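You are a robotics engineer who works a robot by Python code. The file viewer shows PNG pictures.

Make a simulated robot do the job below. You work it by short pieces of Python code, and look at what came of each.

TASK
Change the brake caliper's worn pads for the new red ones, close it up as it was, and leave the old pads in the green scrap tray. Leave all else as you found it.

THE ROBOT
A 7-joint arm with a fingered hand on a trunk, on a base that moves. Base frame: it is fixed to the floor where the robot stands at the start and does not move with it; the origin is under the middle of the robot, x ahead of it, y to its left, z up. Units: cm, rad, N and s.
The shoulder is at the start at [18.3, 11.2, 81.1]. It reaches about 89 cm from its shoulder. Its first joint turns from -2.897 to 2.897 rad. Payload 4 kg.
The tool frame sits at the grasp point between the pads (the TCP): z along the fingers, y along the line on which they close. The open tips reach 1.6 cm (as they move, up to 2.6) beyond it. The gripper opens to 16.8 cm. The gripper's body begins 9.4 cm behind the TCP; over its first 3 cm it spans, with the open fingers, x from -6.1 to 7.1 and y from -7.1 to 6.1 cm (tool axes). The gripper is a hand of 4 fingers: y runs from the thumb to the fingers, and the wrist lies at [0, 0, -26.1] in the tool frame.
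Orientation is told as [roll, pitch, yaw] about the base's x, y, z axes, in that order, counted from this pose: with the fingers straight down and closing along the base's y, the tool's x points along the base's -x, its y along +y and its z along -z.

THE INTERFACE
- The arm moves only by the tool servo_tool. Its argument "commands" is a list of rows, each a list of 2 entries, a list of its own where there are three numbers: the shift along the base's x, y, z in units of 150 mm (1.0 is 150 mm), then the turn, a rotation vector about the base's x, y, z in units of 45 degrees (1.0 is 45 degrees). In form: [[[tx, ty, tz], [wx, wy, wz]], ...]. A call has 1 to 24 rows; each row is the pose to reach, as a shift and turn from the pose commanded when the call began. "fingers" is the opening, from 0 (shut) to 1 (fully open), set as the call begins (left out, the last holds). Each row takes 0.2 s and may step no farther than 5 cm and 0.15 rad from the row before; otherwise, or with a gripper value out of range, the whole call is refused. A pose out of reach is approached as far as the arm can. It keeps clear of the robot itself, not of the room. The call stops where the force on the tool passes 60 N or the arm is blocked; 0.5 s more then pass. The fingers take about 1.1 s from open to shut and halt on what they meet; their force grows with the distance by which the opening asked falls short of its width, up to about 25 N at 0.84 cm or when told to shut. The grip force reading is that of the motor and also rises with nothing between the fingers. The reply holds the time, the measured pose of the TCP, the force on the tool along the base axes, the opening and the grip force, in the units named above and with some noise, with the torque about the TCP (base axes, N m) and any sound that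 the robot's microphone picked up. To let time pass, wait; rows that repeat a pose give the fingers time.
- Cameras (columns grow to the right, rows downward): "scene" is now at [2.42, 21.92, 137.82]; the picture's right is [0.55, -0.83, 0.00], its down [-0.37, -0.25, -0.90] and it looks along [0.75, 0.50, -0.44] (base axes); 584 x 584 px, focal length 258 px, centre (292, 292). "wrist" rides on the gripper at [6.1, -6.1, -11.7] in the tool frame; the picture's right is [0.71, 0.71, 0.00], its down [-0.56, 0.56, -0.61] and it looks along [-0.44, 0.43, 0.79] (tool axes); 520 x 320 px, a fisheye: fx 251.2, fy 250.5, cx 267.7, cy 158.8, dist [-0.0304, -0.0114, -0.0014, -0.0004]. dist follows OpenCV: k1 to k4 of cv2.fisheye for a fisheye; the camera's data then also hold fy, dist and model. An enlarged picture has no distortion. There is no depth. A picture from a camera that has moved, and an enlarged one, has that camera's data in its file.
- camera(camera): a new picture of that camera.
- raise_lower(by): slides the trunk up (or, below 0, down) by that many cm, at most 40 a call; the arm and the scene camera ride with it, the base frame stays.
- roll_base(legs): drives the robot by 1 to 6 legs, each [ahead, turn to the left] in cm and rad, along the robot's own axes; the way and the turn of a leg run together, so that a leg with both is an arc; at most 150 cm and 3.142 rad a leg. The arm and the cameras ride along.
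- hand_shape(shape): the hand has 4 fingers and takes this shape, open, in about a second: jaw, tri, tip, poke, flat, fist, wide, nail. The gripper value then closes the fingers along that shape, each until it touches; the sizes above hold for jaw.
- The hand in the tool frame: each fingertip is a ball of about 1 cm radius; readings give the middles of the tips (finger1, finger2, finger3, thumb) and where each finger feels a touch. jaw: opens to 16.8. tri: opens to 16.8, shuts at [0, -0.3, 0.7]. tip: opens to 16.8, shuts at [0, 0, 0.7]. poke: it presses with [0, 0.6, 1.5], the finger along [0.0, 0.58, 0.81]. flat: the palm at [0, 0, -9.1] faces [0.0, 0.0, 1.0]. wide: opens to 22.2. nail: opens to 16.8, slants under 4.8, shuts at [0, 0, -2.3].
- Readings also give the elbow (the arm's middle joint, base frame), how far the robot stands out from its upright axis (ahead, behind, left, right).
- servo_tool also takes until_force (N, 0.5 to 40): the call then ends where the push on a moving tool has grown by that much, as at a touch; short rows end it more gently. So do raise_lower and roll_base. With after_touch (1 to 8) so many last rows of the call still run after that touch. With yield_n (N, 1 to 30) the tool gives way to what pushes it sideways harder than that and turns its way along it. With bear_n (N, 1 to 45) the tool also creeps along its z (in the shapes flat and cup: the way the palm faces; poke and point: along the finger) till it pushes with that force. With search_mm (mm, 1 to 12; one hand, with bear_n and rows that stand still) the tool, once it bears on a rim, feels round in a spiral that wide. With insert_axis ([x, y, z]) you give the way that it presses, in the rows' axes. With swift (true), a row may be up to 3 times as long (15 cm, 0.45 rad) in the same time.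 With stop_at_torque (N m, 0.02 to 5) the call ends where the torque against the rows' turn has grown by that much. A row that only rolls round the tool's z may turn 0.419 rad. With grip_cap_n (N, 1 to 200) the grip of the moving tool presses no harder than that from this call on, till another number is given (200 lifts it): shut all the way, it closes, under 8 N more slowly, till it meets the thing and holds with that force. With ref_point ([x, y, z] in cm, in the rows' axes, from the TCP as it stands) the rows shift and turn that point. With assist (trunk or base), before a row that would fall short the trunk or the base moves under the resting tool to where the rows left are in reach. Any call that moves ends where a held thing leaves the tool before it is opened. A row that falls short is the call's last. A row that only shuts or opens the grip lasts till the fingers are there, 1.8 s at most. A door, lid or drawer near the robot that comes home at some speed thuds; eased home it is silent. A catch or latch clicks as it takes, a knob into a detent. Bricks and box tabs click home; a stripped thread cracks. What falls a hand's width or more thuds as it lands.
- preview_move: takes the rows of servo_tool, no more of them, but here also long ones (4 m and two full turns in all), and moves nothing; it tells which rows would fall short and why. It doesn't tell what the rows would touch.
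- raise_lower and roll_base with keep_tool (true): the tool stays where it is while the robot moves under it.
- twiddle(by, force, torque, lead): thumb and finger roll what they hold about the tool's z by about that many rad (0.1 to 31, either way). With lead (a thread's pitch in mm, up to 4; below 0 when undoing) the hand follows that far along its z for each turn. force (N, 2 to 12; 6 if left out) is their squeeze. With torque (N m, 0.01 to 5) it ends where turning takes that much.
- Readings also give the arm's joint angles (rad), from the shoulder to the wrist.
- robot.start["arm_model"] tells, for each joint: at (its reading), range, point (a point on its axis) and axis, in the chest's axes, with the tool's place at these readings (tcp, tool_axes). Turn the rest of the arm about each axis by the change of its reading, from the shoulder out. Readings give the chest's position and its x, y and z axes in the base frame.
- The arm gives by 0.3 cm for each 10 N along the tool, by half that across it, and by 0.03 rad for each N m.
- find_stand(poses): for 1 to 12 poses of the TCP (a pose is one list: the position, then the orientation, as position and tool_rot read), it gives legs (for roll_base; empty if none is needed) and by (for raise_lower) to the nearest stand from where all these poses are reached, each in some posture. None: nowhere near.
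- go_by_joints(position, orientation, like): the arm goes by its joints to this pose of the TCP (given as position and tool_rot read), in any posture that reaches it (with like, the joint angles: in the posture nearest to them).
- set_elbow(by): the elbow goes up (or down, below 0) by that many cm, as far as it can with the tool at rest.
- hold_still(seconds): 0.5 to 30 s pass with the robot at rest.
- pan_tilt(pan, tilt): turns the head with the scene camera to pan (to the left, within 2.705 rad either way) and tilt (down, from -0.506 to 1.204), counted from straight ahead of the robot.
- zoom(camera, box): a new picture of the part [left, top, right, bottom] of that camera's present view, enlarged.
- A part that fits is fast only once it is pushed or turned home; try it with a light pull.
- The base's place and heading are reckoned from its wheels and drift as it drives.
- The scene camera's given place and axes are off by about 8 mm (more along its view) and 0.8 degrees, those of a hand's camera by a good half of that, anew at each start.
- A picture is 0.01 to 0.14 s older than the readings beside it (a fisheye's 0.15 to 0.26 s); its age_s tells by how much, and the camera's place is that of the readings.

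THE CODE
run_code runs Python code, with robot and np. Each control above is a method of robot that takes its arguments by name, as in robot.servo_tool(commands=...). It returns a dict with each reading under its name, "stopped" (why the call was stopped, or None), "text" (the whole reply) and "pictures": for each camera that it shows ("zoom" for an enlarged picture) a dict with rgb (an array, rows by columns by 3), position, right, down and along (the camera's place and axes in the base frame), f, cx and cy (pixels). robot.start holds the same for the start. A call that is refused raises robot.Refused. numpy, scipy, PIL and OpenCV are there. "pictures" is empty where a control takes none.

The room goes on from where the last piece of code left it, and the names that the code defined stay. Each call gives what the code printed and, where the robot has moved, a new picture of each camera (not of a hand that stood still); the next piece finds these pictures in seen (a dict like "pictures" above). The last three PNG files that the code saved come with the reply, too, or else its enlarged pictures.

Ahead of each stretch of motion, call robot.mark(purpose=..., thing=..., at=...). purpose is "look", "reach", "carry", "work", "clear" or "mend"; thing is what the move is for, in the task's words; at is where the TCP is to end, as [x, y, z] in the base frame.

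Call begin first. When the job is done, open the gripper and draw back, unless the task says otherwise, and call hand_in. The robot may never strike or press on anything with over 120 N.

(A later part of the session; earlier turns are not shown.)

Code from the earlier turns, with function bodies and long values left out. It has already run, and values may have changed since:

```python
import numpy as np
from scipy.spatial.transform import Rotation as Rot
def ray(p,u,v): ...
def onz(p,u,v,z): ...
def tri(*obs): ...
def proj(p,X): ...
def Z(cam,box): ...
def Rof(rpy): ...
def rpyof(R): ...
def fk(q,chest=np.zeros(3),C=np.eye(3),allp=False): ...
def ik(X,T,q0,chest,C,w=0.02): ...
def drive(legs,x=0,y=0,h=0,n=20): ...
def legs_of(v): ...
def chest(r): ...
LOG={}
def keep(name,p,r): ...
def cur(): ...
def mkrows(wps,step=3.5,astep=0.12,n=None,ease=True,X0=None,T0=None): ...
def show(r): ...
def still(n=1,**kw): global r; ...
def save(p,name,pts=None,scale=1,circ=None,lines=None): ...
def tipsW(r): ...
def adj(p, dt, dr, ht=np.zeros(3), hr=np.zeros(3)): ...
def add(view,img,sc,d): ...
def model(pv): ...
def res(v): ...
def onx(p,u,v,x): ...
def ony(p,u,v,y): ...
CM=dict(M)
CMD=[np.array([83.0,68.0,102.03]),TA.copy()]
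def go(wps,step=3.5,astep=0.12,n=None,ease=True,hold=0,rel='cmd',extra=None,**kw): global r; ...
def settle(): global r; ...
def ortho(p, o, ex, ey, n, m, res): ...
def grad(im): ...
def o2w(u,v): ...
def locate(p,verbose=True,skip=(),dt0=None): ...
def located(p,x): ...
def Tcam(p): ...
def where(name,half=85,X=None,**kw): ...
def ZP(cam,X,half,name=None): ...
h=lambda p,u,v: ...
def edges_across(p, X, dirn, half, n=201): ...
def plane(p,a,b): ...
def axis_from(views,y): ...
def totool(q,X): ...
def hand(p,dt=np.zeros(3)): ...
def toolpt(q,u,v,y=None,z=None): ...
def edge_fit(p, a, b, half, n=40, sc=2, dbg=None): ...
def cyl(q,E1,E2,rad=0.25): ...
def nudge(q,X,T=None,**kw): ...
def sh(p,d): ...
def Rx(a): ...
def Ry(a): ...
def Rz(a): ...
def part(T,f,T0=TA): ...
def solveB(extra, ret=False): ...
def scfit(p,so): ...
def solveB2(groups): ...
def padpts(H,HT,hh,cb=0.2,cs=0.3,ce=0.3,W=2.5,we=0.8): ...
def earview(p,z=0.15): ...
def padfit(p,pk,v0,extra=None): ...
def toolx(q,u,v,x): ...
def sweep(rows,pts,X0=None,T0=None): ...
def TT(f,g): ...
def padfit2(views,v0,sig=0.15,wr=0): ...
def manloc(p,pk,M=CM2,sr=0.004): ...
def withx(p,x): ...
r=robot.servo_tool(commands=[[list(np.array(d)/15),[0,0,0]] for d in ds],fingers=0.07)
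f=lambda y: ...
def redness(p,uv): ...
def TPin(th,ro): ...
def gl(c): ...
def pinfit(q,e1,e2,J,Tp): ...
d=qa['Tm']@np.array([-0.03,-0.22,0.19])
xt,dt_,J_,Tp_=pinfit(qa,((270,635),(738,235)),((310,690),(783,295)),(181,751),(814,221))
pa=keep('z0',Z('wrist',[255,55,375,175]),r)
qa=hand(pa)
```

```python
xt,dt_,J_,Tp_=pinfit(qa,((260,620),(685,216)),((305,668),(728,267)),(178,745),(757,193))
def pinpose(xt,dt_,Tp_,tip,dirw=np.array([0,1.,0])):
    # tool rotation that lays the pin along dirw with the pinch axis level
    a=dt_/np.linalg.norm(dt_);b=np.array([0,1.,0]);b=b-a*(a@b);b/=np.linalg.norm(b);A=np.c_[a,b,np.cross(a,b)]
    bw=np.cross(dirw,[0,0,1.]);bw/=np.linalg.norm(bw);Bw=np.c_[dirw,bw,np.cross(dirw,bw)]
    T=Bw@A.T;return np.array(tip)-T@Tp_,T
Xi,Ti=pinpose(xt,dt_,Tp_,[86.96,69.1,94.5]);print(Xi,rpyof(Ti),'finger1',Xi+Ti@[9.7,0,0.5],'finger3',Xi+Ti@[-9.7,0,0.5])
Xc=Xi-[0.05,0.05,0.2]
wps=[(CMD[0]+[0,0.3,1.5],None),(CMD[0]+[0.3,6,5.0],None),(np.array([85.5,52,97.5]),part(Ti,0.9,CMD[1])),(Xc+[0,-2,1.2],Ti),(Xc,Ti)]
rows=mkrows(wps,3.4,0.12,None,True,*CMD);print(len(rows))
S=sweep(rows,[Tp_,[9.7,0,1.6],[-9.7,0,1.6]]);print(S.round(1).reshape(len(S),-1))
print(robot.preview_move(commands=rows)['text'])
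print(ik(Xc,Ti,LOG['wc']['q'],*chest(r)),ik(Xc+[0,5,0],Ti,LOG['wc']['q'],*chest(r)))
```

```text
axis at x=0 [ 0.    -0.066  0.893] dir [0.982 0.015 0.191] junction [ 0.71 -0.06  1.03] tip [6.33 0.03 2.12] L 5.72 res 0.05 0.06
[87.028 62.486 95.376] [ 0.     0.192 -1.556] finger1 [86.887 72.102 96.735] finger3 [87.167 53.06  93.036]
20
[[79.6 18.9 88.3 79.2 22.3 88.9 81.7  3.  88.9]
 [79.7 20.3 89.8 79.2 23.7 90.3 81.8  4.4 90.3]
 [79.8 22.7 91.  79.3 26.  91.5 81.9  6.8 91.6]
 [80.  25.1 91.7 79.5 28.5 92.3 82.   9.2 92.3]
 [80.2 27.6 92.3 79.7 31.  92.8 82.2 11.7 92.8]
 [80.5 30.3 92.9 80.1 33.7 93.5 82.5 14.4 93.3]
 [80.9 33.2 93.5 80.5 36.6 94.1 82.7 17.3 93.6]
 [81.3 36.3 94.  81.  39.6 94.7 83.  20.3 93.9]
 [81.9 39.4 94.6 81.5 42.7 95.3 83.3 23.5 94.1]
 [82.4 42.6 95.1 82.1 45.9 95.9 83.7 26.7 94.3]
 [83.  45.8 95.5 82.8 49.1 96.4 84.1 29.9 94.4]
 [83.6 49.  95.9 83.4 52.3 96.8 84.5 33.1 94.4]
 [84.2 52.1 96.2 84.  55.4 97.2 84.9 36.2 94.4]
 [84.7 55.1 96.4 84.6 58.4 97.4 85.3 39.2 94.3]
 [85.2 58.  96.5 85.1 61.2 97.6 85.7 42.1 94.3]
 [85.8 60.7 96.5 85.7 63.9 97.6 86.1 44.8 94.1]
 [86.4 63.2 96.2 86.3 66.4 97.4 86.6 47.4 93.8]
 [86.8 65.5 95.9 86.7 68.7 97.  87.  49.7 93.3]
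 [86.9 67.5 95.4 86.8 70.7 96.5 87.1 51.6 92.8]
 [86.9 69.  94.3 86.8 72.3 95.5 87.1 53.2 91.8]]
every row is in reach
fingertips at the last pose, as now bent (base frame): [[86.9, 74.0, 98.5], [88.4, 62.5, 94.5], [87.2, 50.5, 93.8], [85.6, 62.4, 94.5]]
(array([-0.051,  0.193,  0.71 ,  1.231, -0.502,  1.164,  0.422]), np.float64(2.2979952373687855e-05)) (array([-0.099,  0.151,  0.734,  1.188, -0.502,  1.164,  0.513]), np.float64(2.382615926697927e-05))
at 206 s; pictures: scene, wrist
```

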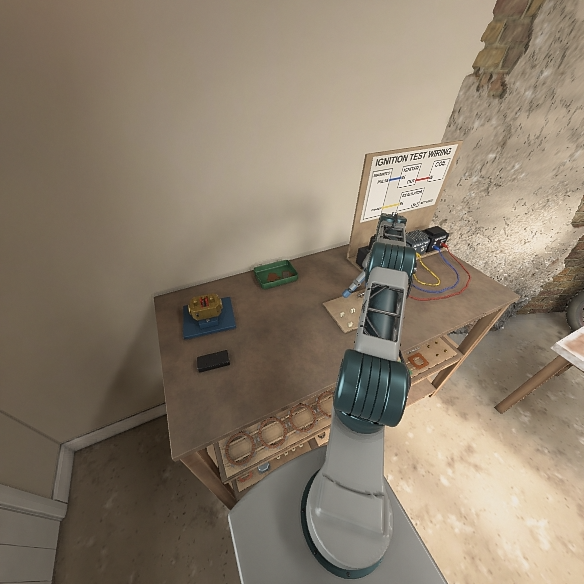

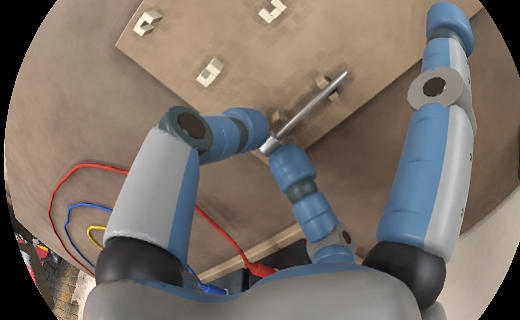

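```python
still(3,grip_cap_n=6,fingers=0.0)
settle()
pa=keep('z1',Z('wrist',[255,55,375,175]),r);qa=hand(pa);save(qa,'a.png',scale=2)
```

```text
clock: 206.8 | position: [80.42, 12.17, 88.85] | tool_rot: [-0.003, -0.003, -1.439] | contact_force: [-0.3, 0.1, -1.0] | mean force: [-0.08, -0.14, -0.17] | wrist_torque: [0.0, -0.01, -0.02] | grip_width: 0.9 | grasp_force: 5.9 | fingertips: [[10.9, 0.04, -0.16], [0.05, 1.22, 0.62], [-10.6, 0.06, 0.06], [-0.01, -1.31, 0.6]] | touch: [-, [-0.01, 0.53, 0.81], -, [0.05, -0.64, 0.69]] | joint angles: [0.698, 0.042, 1.063, 0.796, 0.009, 1.281, -0.768] | joints allow a turn about the tool's z of: [4.363, -2.269] | trunk travel left (down, up): [-58.4, 0.6] | chest position: [17.66, 51.88, 109.88] | STOPPED: None
clock: 207.3 | position: [80.42, 12.17, 88.85] | tool_rot: [-0.003, -0.003, -1.439] | contact_force: [0.2, 0.5, 0.1] | mean force: [-0.29, 0.09, -0.05] | wrist_torque: [0.02, -0.04, -0.01] | grip_width: 0.9 | grasp_force: 5.9 | fingertips: [[10.85, 0.05, 0.05], [0.05, 1.22, 0.62], [-9.97, 0.0, 0.37], [-0.01, -1.31, 0.6]] | touch: [-, [-0.02, 0.54, 0.69], -, [-0.06, -0.59, 0.75]] | joint angles: [0.698, 0.042, 1.063, 0.796, 0.009, 1.281, -0.768] | trunk travel left (down, up): [-58.4, 0.6] | chest position: [17.66, 51.88, 109.88] | STOPPED: None
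at 207 s; pictures: scene, wrist, a.png
```

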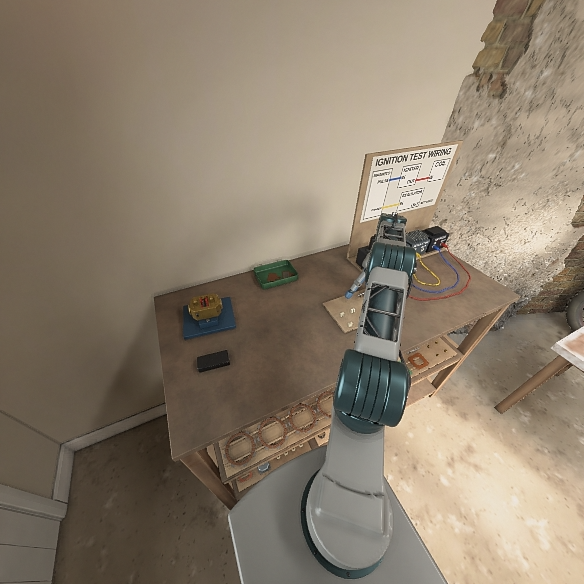

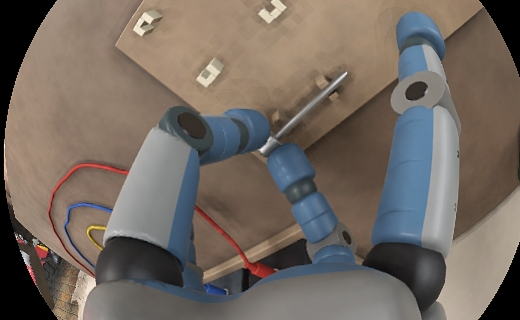

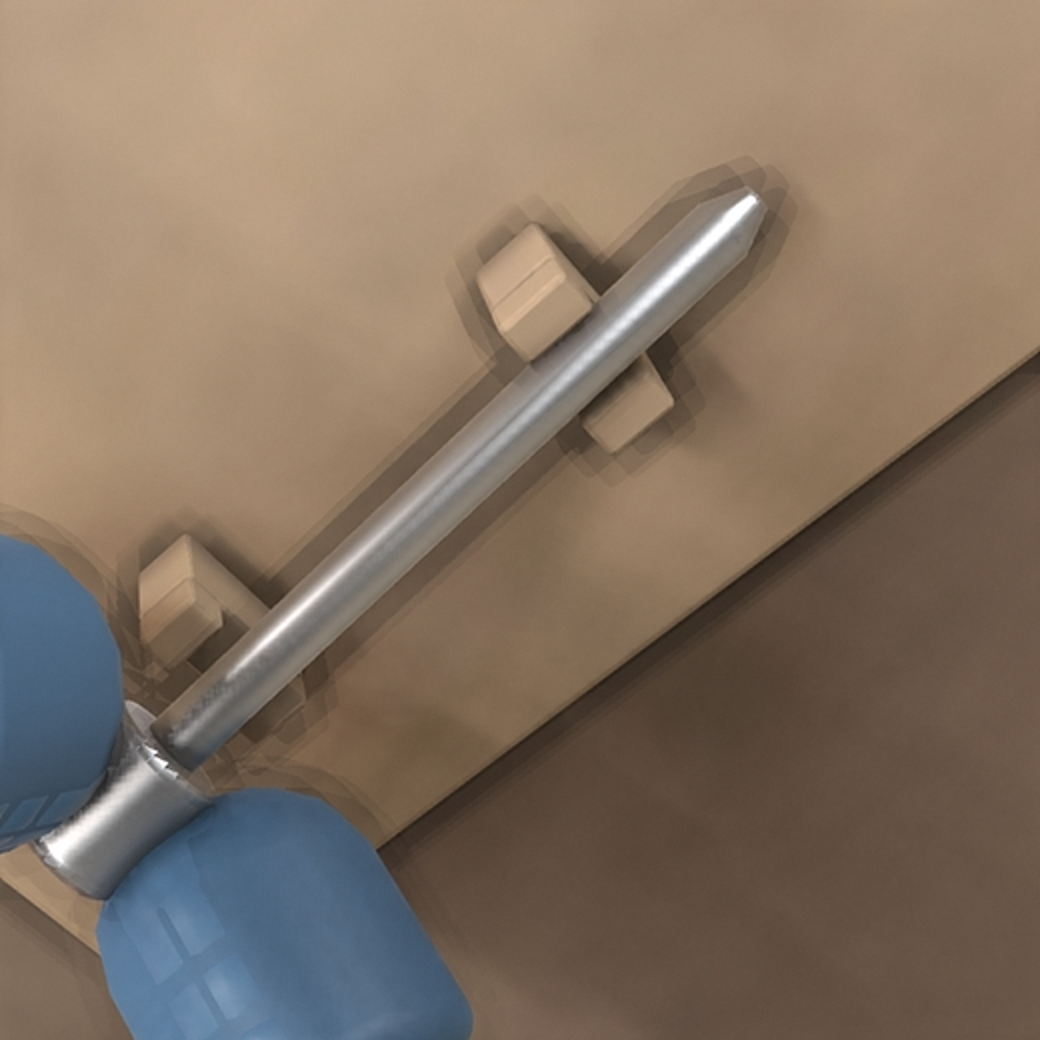

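```python
xt,dt_,J_,Tp_=pinfit(qa,((260,620),(685,218)),((305,672),(728,270)),(176,748),(757,196))
Xi,Ti=pinpose(xt,dt_,Tp_,[86.96,69.0,94.55]);Xc=Xi-[0.0,0.05,0.2]
wps=[(CMD[0]+[0,0.2,1.5],None),(CMD[0]+[0.3,6,5.0],None),(np.array([85.5,52,97.3]),part(Ti,0.9,CMD[1])),(Xc+[0,-2,0.9],Ti),(Xc,Ti)]
rows=mkrows(wps,3.2,0.12,None,True,*CMD);print(len(rows));t=robot.preview_move(commands=rows)['text'];assert 'every row' in t
go(wps,3.2,0.12)
settle()
qq=where('z2',85);save(qq,'a.png',pts=list(CM.values()),scale=2)
pb=keep('z3',Z('wrist',[255,45,385,175]),r);save(pb,'b.png',scale=2)
```

```text
axis at x=0 [ 0.    -0.117  0.784] dir [0.981 0.021 0.195] junction [ 0.73 -0.1   0.93] tip [6.31 0.02 2.04] L 5.7 res 0.04 0.06
21
clock: 212.0 | position: [87.23, 62.24, 95.16] | tool_rot: [0.0, 0.196, -1.554] | contact_force: [-0.1, 0.9, 0.1] | wrist_torque: [-0.02, -0.03, 0.03] | grip_width: 0.84 | grasp_force: 6.0 | fingertips: [[9.72, -0.09, 0.47], [0.01, 1.32, 0.56], [-9.64, -0.02, 0.57], [-0.01, -1.31, 0.6]] | touch: [-, [-0.03, 0.42, 0.67], -, [-0.06, -0.56, 0.67]] | joint angles: [0.099, -0.003, 0.714, 1.23, -0.497, 1.152, 0.457] | joints allow a turn about the tool's z of: [2.618, -4.363] | trunk travel left (down, up): [-58.4, 0.6] | chest position: [17.66, 51.87, 109.88] | STOPPED: None
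clock: 212.5 | position: [87.22, 62.22, 95.18] | tool_rot: [0.0, 0.196, -1.554] | contact_force: [-0.6, 0.2, -0.1] | mean force: [0.21, -0.32, -0.13] | wrist_torque: [0.0, -0.01, -0.01] | grip_width: 0.84 | grasp_force: 5.8 | fingertips: [[9.72, -0.09, 0.47], [0.01, 1.32, 0.56], [-9.64, -0.02, 0.57], [-0.01, -1.31, 0.6]] | touch: [-, [0.06, 0.51, 0.64], -, [0.02, -0.52, 0.71]] | joint angles: [0.099, -0.003, 0.712, 1.232, -0.497, 1.15, 0.457] | trunk travel left (down, up): [-58.4, 0.6] | chest position: [17.66, 51.9, 109.88] | STOPPED: None
locate: n 5 inl 5 med 0.99 dt [0.113 0.108 0.049] dr [ 0.023 -0.013  1.171]
TCP(model) [87.337 62.306 95.419] read [87.22, 62.22, 95.18] cmd [87.08  62.361 95.119] rpy [ 0.002  0.196 -1.551]
at 212 s; pictures: scene, wrist, a.png, b.png
```

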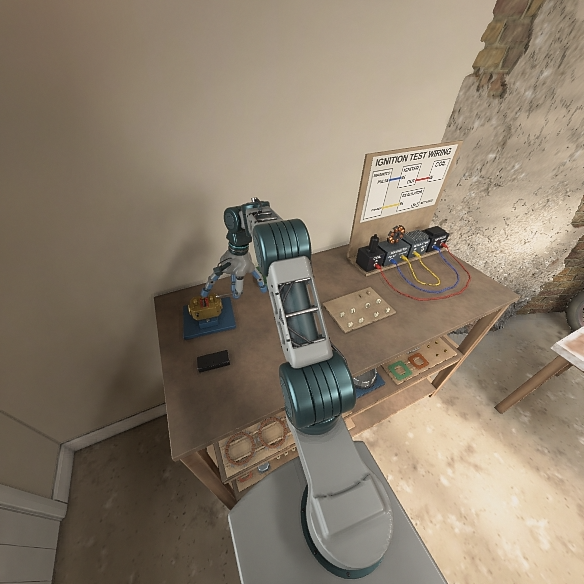

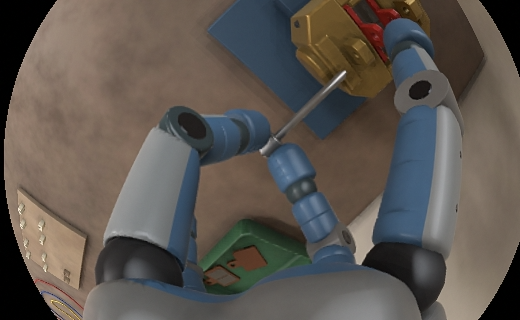

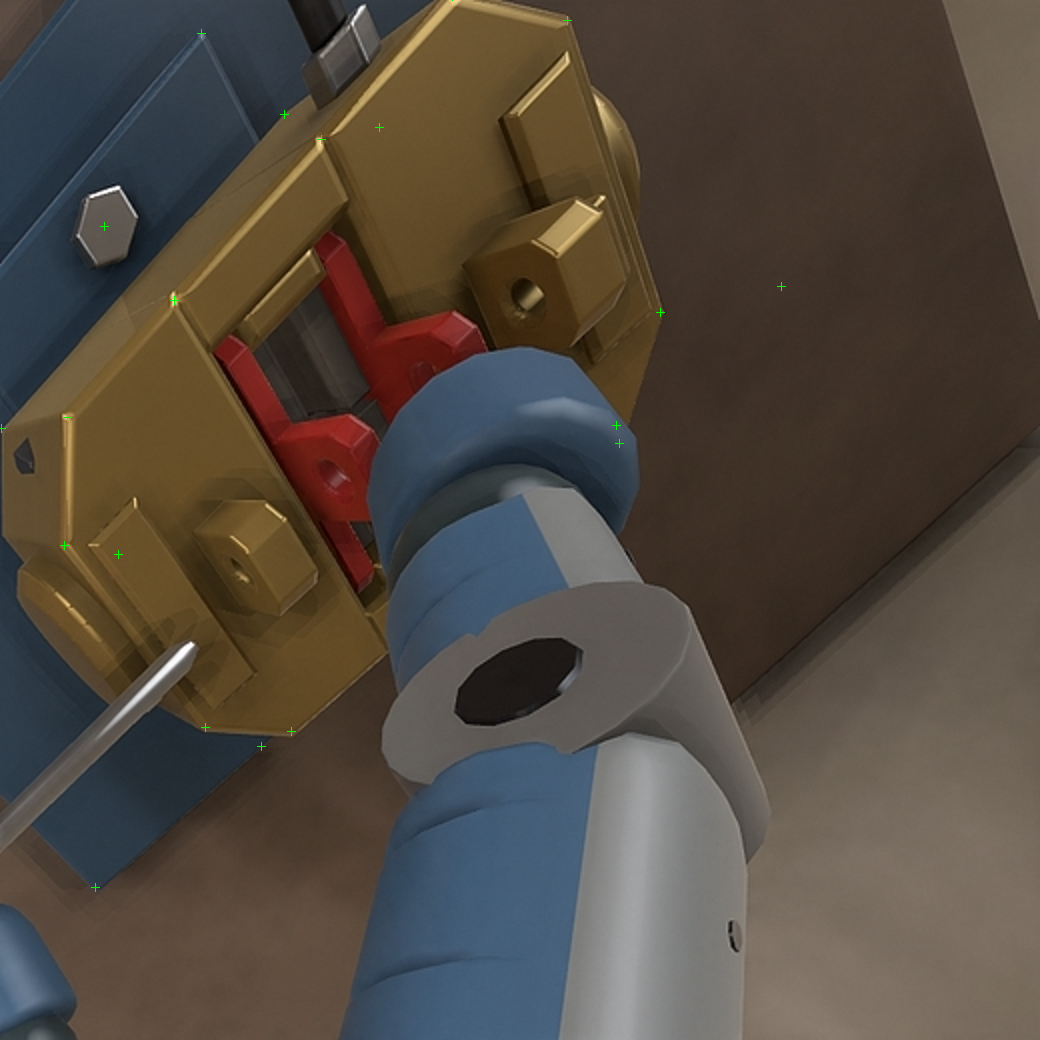

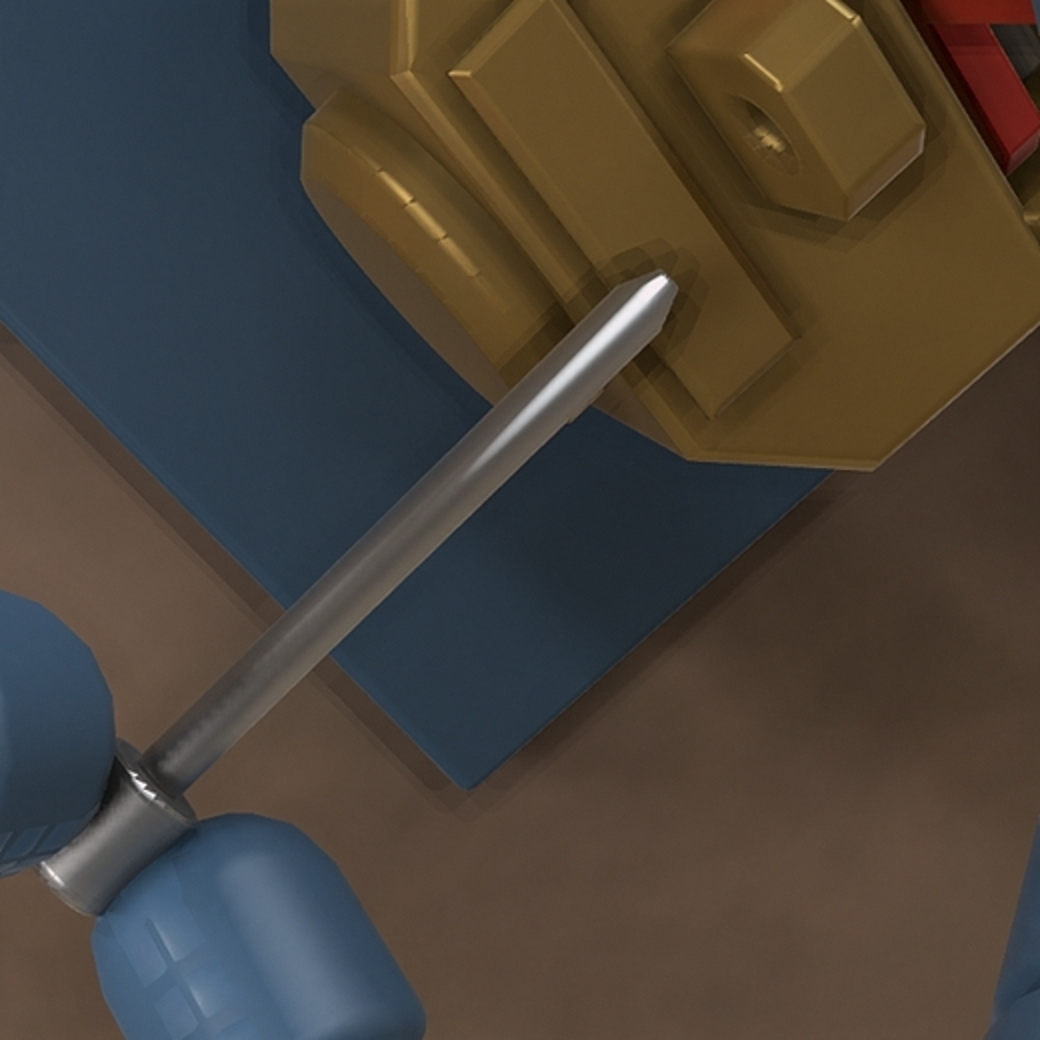

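```python
qb=withx(pb,qq['x'])
xt,dt_,J_,Tp_=pinfit(qb,((230,665),(590,309)),((265,716),(630,361)),(160,783),(669,279))
tipW=qb['Xm']+qb['Tm']@Tp_;dW=qb['Tm']@dt_;print('tip',tipW,'dir',dW)
print('right lug outer hole',ony(qb,765/2,138/2,70.1),'left lug hole',ony(qq,527/2,299/2,75.27),'R ear',ony(qq,335/2,477/2,72.0),'L ear',ony(qq,425/2,376/2,73.75))
ps=ZP('scene',np.array([87,70,94.2]),24,'sz3');save(ps,'a.png',scale=2)
```

```text
axis at x=0 [ 0.    -0.074  0.776] dir [ 0.982 -0.004  0.187] junction [ 0.7  -0.08  0.91] tip [ 6.28 -0.1   1.97] L 5.68 res 0.05 0.06
tip [87.111 68.85  94.711] dir [-0.024  1.     0.008]
right lug outer hole [86.998 70.1   94.276] left lug hole [86.977 75.27  94.242] R ear [86.915 72.    94.223] L ear [86.784 73.75  94.124]
at 212 s; pictures: a.png
```

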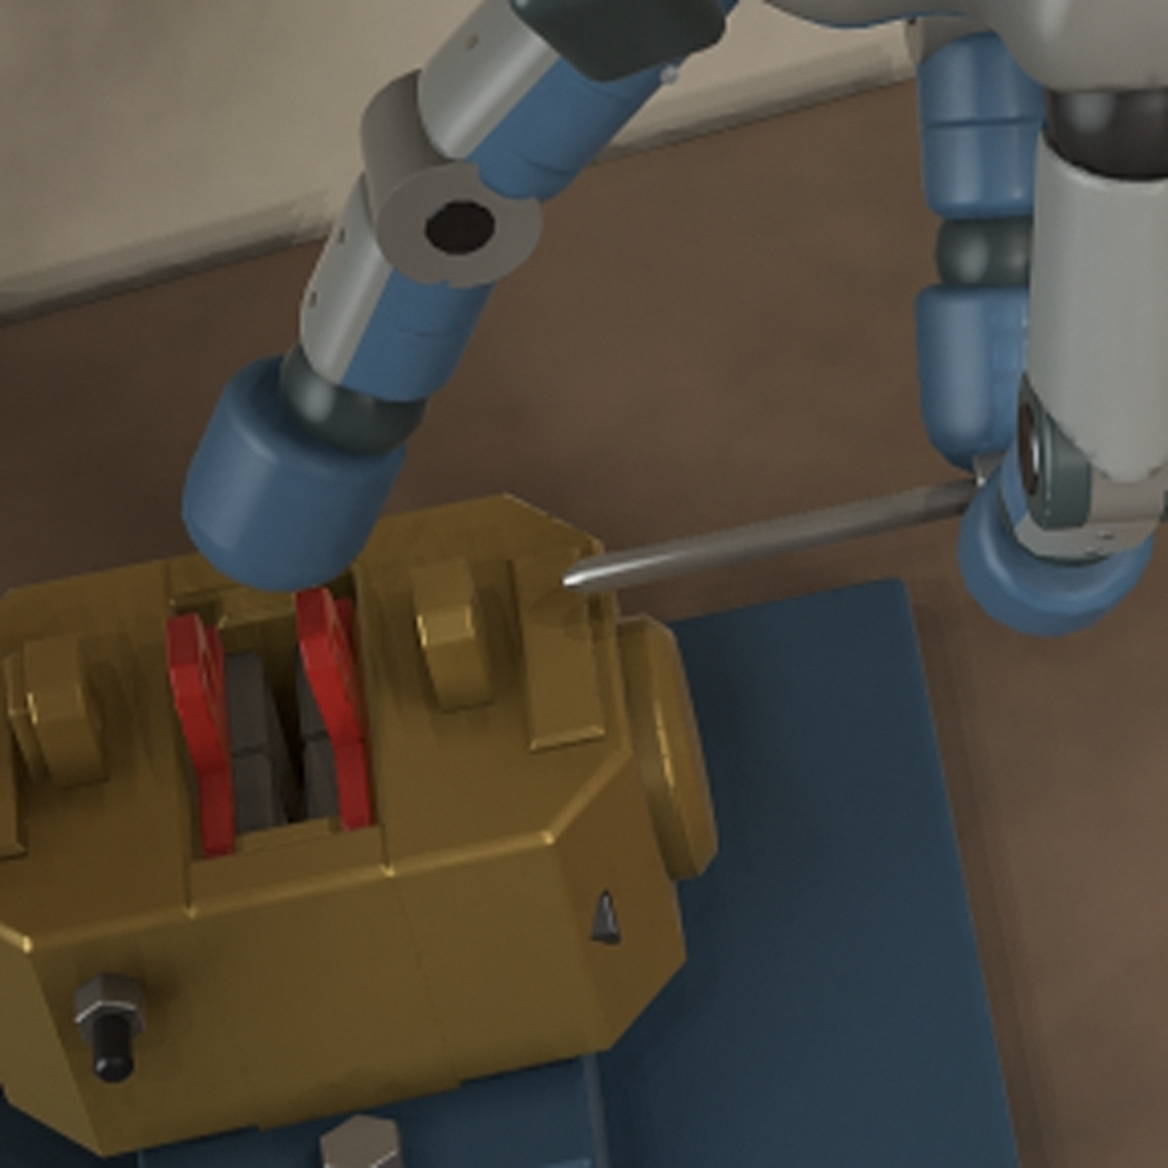

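```python
so_=[(k,np.array(uv)/2) for k,uv in dict(FL=(26,943),FR=(549,838),sL=(191,912),sR=(389,871),BR=(505,494),RB=(600,542),RF=(628,750),pBR=(903,578),FRb=(608,1050),FLb=(103,1156)).items()]
sc=scfit(ps,so_)
print('tip',tri(h(qb,669,279),h(sc,567,581)) )
E1=edge_fit(sc,(640,553),(940,487),4);E2=edge_fit(sc,(640,581),(940,515),4);print(E1,E2)
m1=(np.array(E1[0])+E2[0])/2;m2=(np.array(E1[1])+E2[1])/2
os_,ns=plane(sc,m1,m2)
Ea=edge_fit(qb,(230,665),(590,309),4);Eb=edge_fit(qb,(265,716),(630,361),4);Xw,dw,nw=cyl(qb,Ea,Eb);nw/=np.linalg.norm(nw)
dd=np.cross(ns,nw);dd/=np.linalg.norm(dd)*np.sign(dd[1]);print('dir two-view',dd)
for y_ in (63.2,68.85): print(np.linalg.solve(np.array([ns,nw,[0,1,0]]),[ns@os_,nw@qb['position'],y_]))
print('angle between planes',np.degrees(np.arccos(abs(ns@nw))))
save(sc,'a.png',pts=[[86.98,70.1,94.25],[86.98,75.27,94.25],tipW,[86.98,72.0,94.25],[86.98,73.75,94.25]]+[CM[k] for k,_ in so_],scale=2)
```

```text
scene fit 0.4712554177589595
tip (array([87.223, 68.881, 94.447]), [0.03, 0.03])
((np.float64(638.8266019845197), np.float64(547.6663726569078)), (np.float64(939.4104281090869), np.float64(484.32012776857664)), np.float64(0.16352505781136517)) ((np.float64(640.6126983452596), np.float64(583.7849924784524)), (np.float64(941.2265412446325), np.float64(520.5751874756023)), np.float64(0.2197630680489564))
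dir two-view [-0.015  1.    -0.01 ]
[87.337 63.2   94.462]
[87.253 68.85  94.404]
angle between planes 22.814803467846517
at 212 s; pictures: a.png
```

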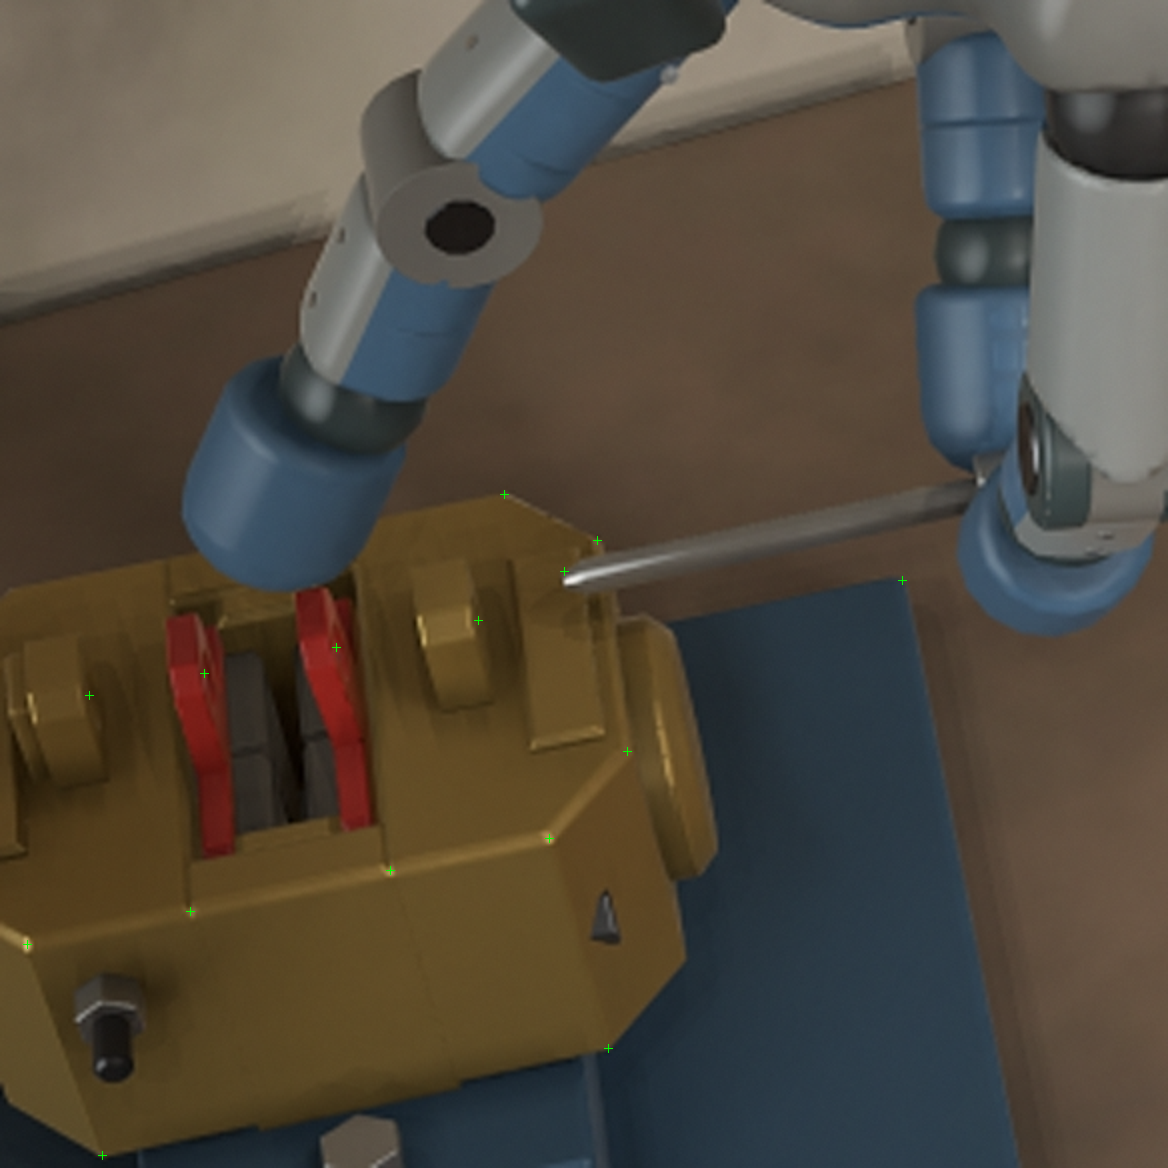

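```python
robot.mark(purpose="work",thing="retaining pin",at=[86.9,67.6,94.8])
tipE=np.array([87.19,68.86,94.53]);dR=Rot.from_rotvec([0,0,-0.02]).as_matrix()
TipT=totool(qb,tipE)
Xn=np.array([86.99,69.85,94.25])-dR@(tipE-qb['Xm']);print(Xn,Xn-qb['Xm'])
nudge(qb,Xn,dR@qb['Tm'],n=4,until_force=2.5)
settle()
pb=keep('z4',Z('wrist',[315,35,385,105]),r);save(pb,'b.png',scale=2)
ps=ZP('scene',np.array([87,70,94.2]),24,'sz4');save(ps,'a.png',scale=2)
qq=where('z5',85)
```

```text
[87.006 63.294 95.139] [-0.331  0.988 -0.28 ]
clock: 213.6 | position: [86.9, 63.35, 94.88] | tool_rot: [0.003, 0.195, -1.571] | contact_force: [0.4, 0.2, 0.0] | wrist_torque: [0.0, -0.02, -0.01] | grip_width: 0.84 | grasp_force: 6.2 | fingertips: [[9.72, -0.09, 0.47], [0.01, 1.32, 0.56], [-9.64, -0.02, 0.57], [-0.01, -1.31, 0.6]] | touch: [-, [-0.05, 0.55, 0.68], -, [-0.01, -0.5, 0.66]] | joint angles: [0.087, -0.01, 0.702, 1.257, -0.475, 1.131, 0.471] | joints allow a turn about the tool's z of: [2.443, -4.363] | trunk travel left (down, up): [-58.4, 0.6] | chest position: [17.65, 51.9, 109.88] | STOPPED: None
clock: 214.1 | position: [86.91, 63.3, 94.87] | tool_rot: [0.003, 0.195, -1.571] | contact_force: [-1.0, 0.6, -0.4] | mean force: [-0.13, -0.15, -0.53] | wrist_torque: [-0.03, 0.01, 0.01] | grip_width: 0.84 | grasp_force: 6.3 | fingertips: [[9.72, -0.09, 0.47], [0.01, 1.32, 0.56], [-9.64, -0.02, 0.57], [-0.01, -1.31, 0.6]] | touch: [-, [-0.04, 0.48, 0.71], -, [-0.03, -0.55, 0.67]] | joint angles: [0.087, -0.01, 0.702, 1.257, -0.475, 1.131, 0.471] | trunk travel left (down, up): [-58.4, 0.6] | chest position: [17.66, 51.89, 109.88] | STOPPED: None
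locate: n 6 inl 4 med 1.12 dt [ 0.157  0.09  -0.033] dr [ 0.028  0.12  -0.119]
TCP(model) [87.102 63.322 95.183] read [86.91, 63.3, 94.87] cmd [86.749 63.35  94.839] rpy [-0.     0.197 -1.57 ]
at 214 s; pictures: scene, wrist, b.png, a.png
```

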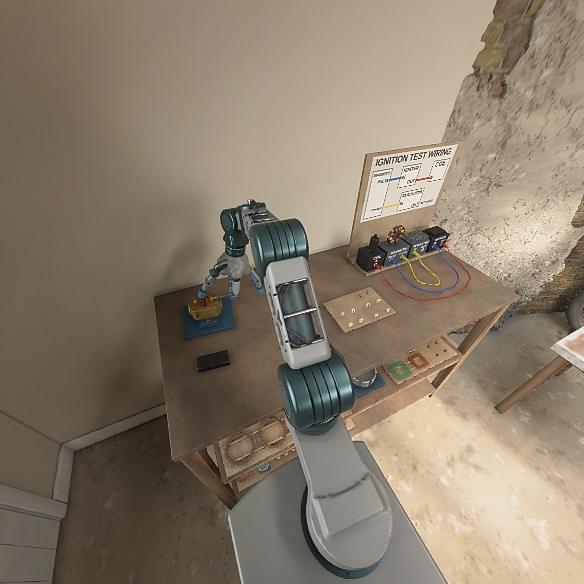

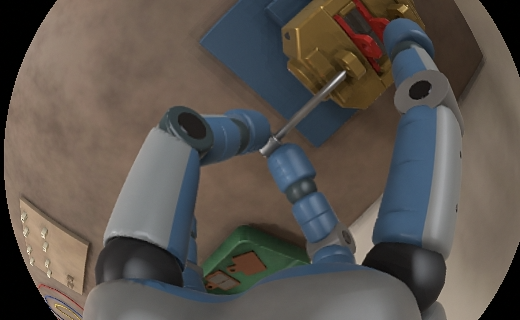

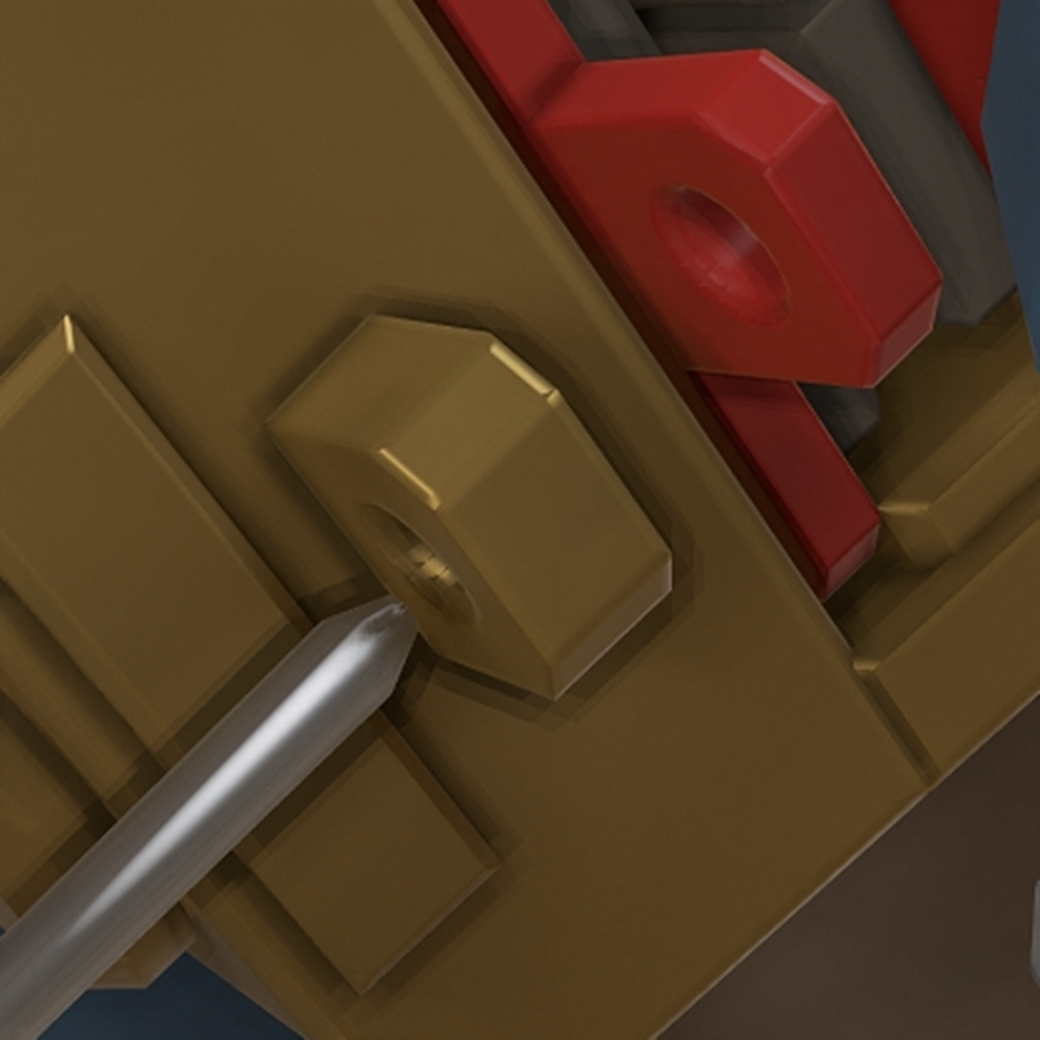

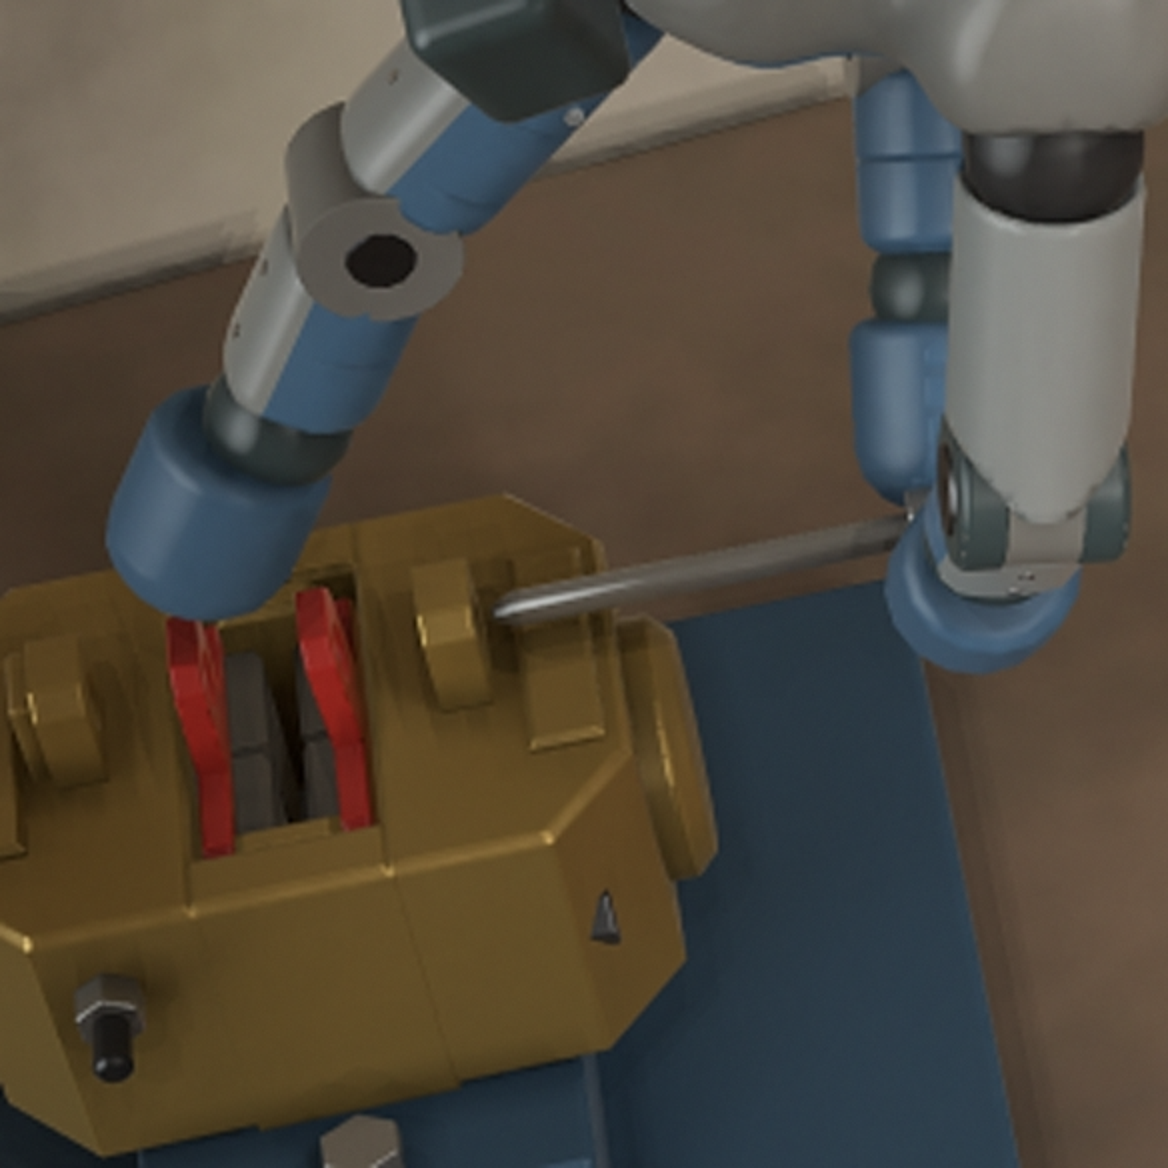

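```python
X0=CMD[0].copy()
ds=[(-0.08,0.15,-0.02)]+[(-0.08,y_,-0.02) for y_ in (0.45,0.8,1.2,1.6,2.0,2.4,2.8,3.2)]
r=robot.servo_tool(commands=[[list(np.array(d)/15),[0,0,0]] for d in ds],until_force=3);show(r)
if not r['stopped']: CMD[0]=X0+ds[-1]
else: CMD[0],CMD[1]=cur()
settle()
pb=keep('z6',Z('wrist',[260,35,385,160]),r);save(pb,'b.png',scale=2)
ps=ZP('scene',np.array([87,70,94.2]),24,'sz6');save(ps,'a.png',scale=2)
qq=where('z7',85)
```

```text
clock: 216.3 | position: [86.77, 66.57, 94.82] | tool_rot: [0.003, 0.195, -1.571] | contact_force: [0.3, 0.8, -0.7] | wrist_torque: [-0.01, 0.04, 0.01] | grip_width: 0.77 | grasp_force: 5.9 | fingertips: [[9.72, -0.09, 0.47], [-0.02, 1.18, 0.62], [-9.64, -0.02, 0.57], [-0.01, -1.31, 0.6]] | touch: [-, [0.02, 0.51, 0.7], -, [-0.01, -0.56, 0.69]] | joint angles: [0.045, -0.026, 0.714, 1.239, -0.468, 1.126, 0.52] | joints allow a turn about the tool's z of: [2.443, -4.538] | trunk travel left (down, up): [-58.4, 0.6] | chest position: [17.66, 51.91, 109.88] | STOPPED: None
clock: 216.8 | position: [86.78, 66.55, 94.82] | tool_rot: [0.003, 0.195, -1.571] | contact_force: [-0.2, -0.5, -0.7] | mean force: [0.07, 0.07, -0.02] | wrist_torque: [0.0, 0.01, 0.01] | grip_width: 0.77 | grasp_force: 6.2 | fingertips: [[9.72, -0.09, 0.47], [-0.02, 1.18, 0.62], [-9.64, -0.02, 0.57], [-0.01, -1.31, 0.6]] | touch: [-, [-0.03, 0.49, 0.68], -, [0.03, -0.47, 0.7]] | joint angles: [0.045, -0.024, 0.714, 1.239, -0.468, 1.126, 0.52] | trunk travel left (down, up): [-58.4, 0.6] | chest position: [17.66, 51.9, 109.88] | STOPPED: None
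locate: n 14 inl 10 med 0.85 dt [ 0.056 -0.014  0.026] dr [-0.048  0.121  0.115]
TCP(model) [86.929 66.602 95.057] read [86.78, 66.55, 94.82] cmd [86.669 66.55  94.819] rpy [ 0.001  0.197 -1.571]
at 217 s; pictures: scene, wrist, b.png, a.png
```

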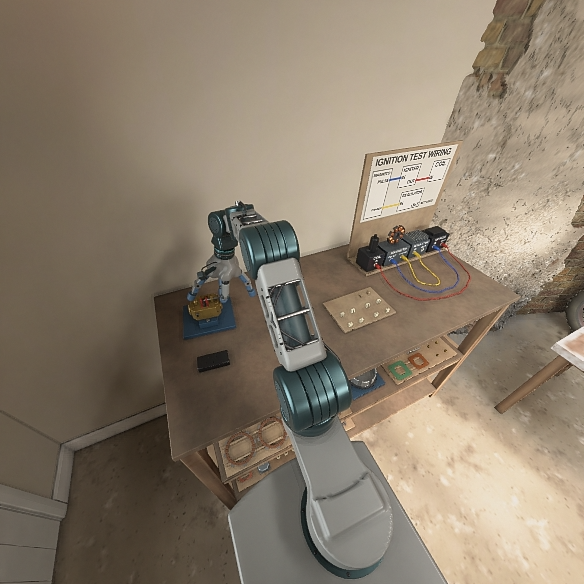

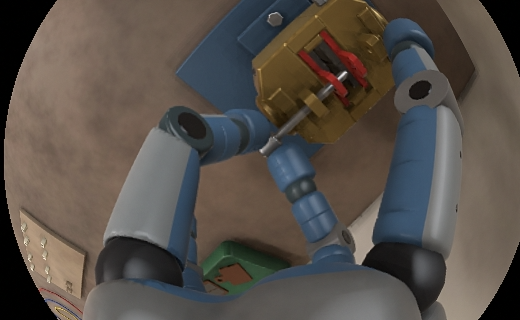

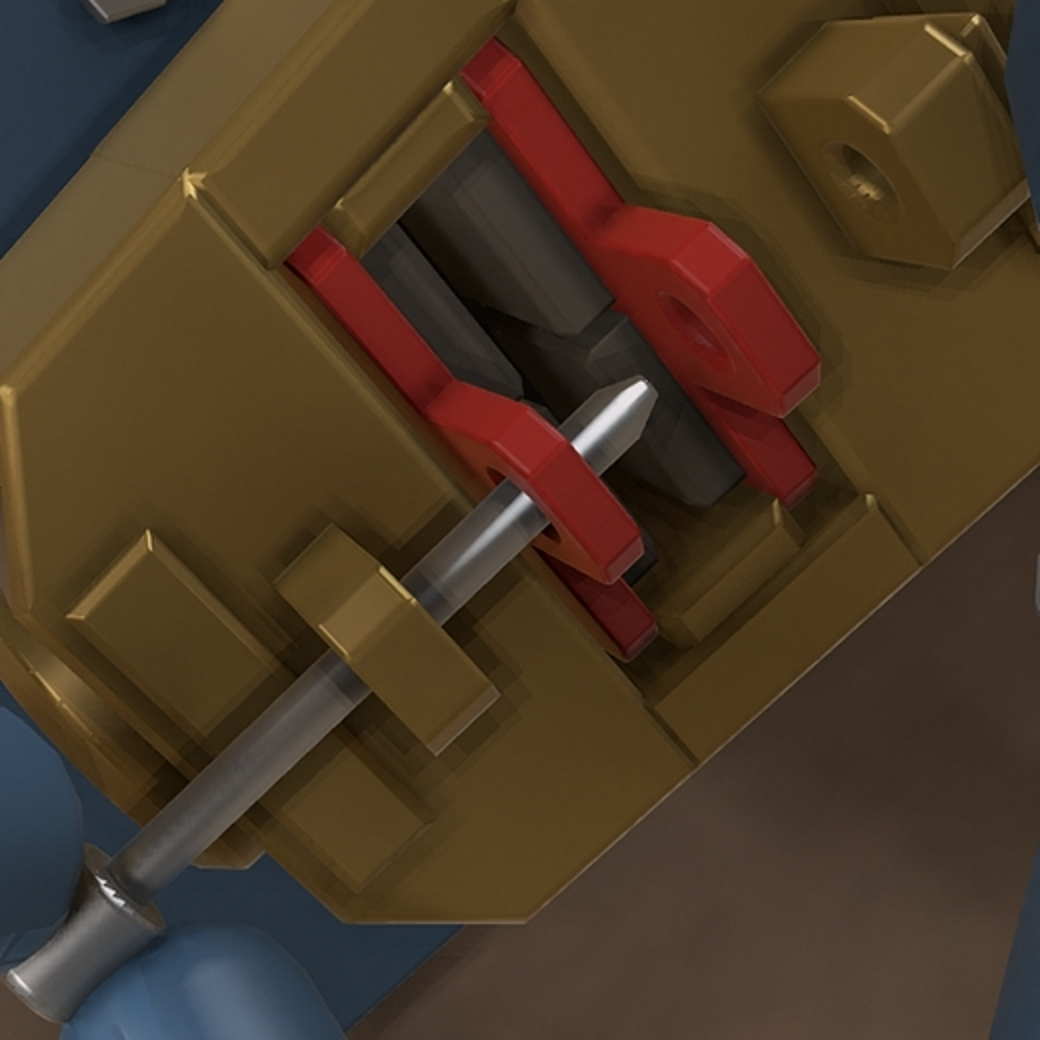

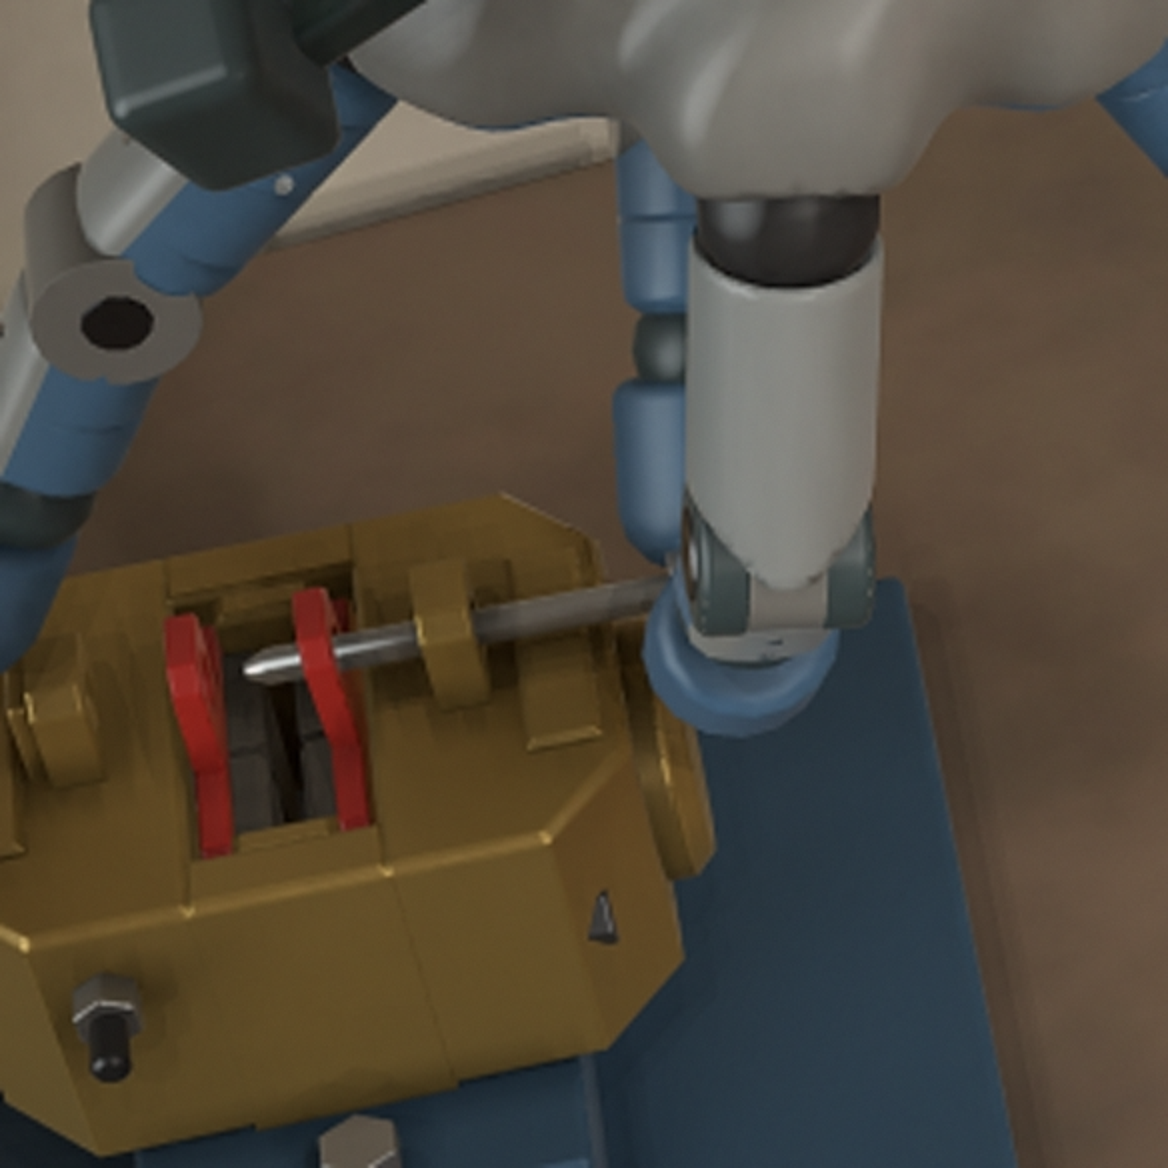

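```python
X0=CMD[0].copy()
ds=[(0.04,y_,0.0) for y_ in (0.35,0.65,0.95,1.2)]
r=robot.servo_tool(commands=[[list(np.array(d)/15),[0,0,0]] for d in ds],until_force=3);show(r)
if not r['stopped']: CMD[0]=X0+ds[-1]
else: CMD[0],CMD[1]=cur()
settle()
pb=keep('z8',Z('wrist',[260,35,385,160]),r);save(pb,'b.png',scale=2)
qq=where('z9',85)
```

```text
clock: 218.1 | position: [86.8, 67.5, 94.84] | tool_rot: [0.003, 0.195, -1.571] | contact_force: [-0.2, -0.4, 0.9] | wrist_torque: [0.02, 0.03, 0.02] | grip_width: 0.75 | grasp_force: 6.8 | fingertips: [[9.72, -0.09, 0.47], [-0.02, 1.18, 0.62], [-9.64, -0.02, 0.57], [-0.01, -1.31, 0.6]] | touch: [-, [0.0, 0.6, 0.76], -, [0.09, -0.46, 0.72]] | joint angles: [0.031, -0.03, 0.721, 1.227, -0.468, 1.127, 0.539] | joints allow a turn about the tool's z of: [2.443, -4.538] | trunk travel left (down, up): [-58.4, 0.6] | chest position: [17.66, 51.9, 109.88] | STOPPED: None
clock: 218.6 | position: [86.79, 67.5, 94.84] | tool_rot: [0.003, 0.195, -1.571] | contact_force: [0.1, 0.0, 0.0] | mean force: [0.3, -0.07, 0.08] | wrist_torque: [0.01, -0.02, 0.01] | grip_width: 0.75 | grasp_force: 5.9 | fingertips: [[9.72, -0.09, 0.47], [-0.02, 1.18, 0.62], [-9.64, -0.02, 0.57], [-0.01, -1.31, 0.6]] | touch: [-, [0.03, 0.51, 0.73], -, [0.02, -0.44, 0.72]] | joint angles: [0.031, -0.03, 0.721, 1.227, -0.469, 1.127, 0.539] | trunk travel left (down, up): [-58.4, 0.6] | chest position: [17.66, 51.9, 109.88] | STOPPED: None
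locate: n 13 inl 11 med 0.6 dt [0.134 0.088 0.13 ] dr [0.027 0.156 0.147]
TCP(model) [86.932 67.667 95.066] read [86.79, 67.5, 94.84] cmd [86.709 67.75  94.819] rpy [ 0.001  0.196 -1.571]
at 219 s; pictures: scene, wrist, b.png
```

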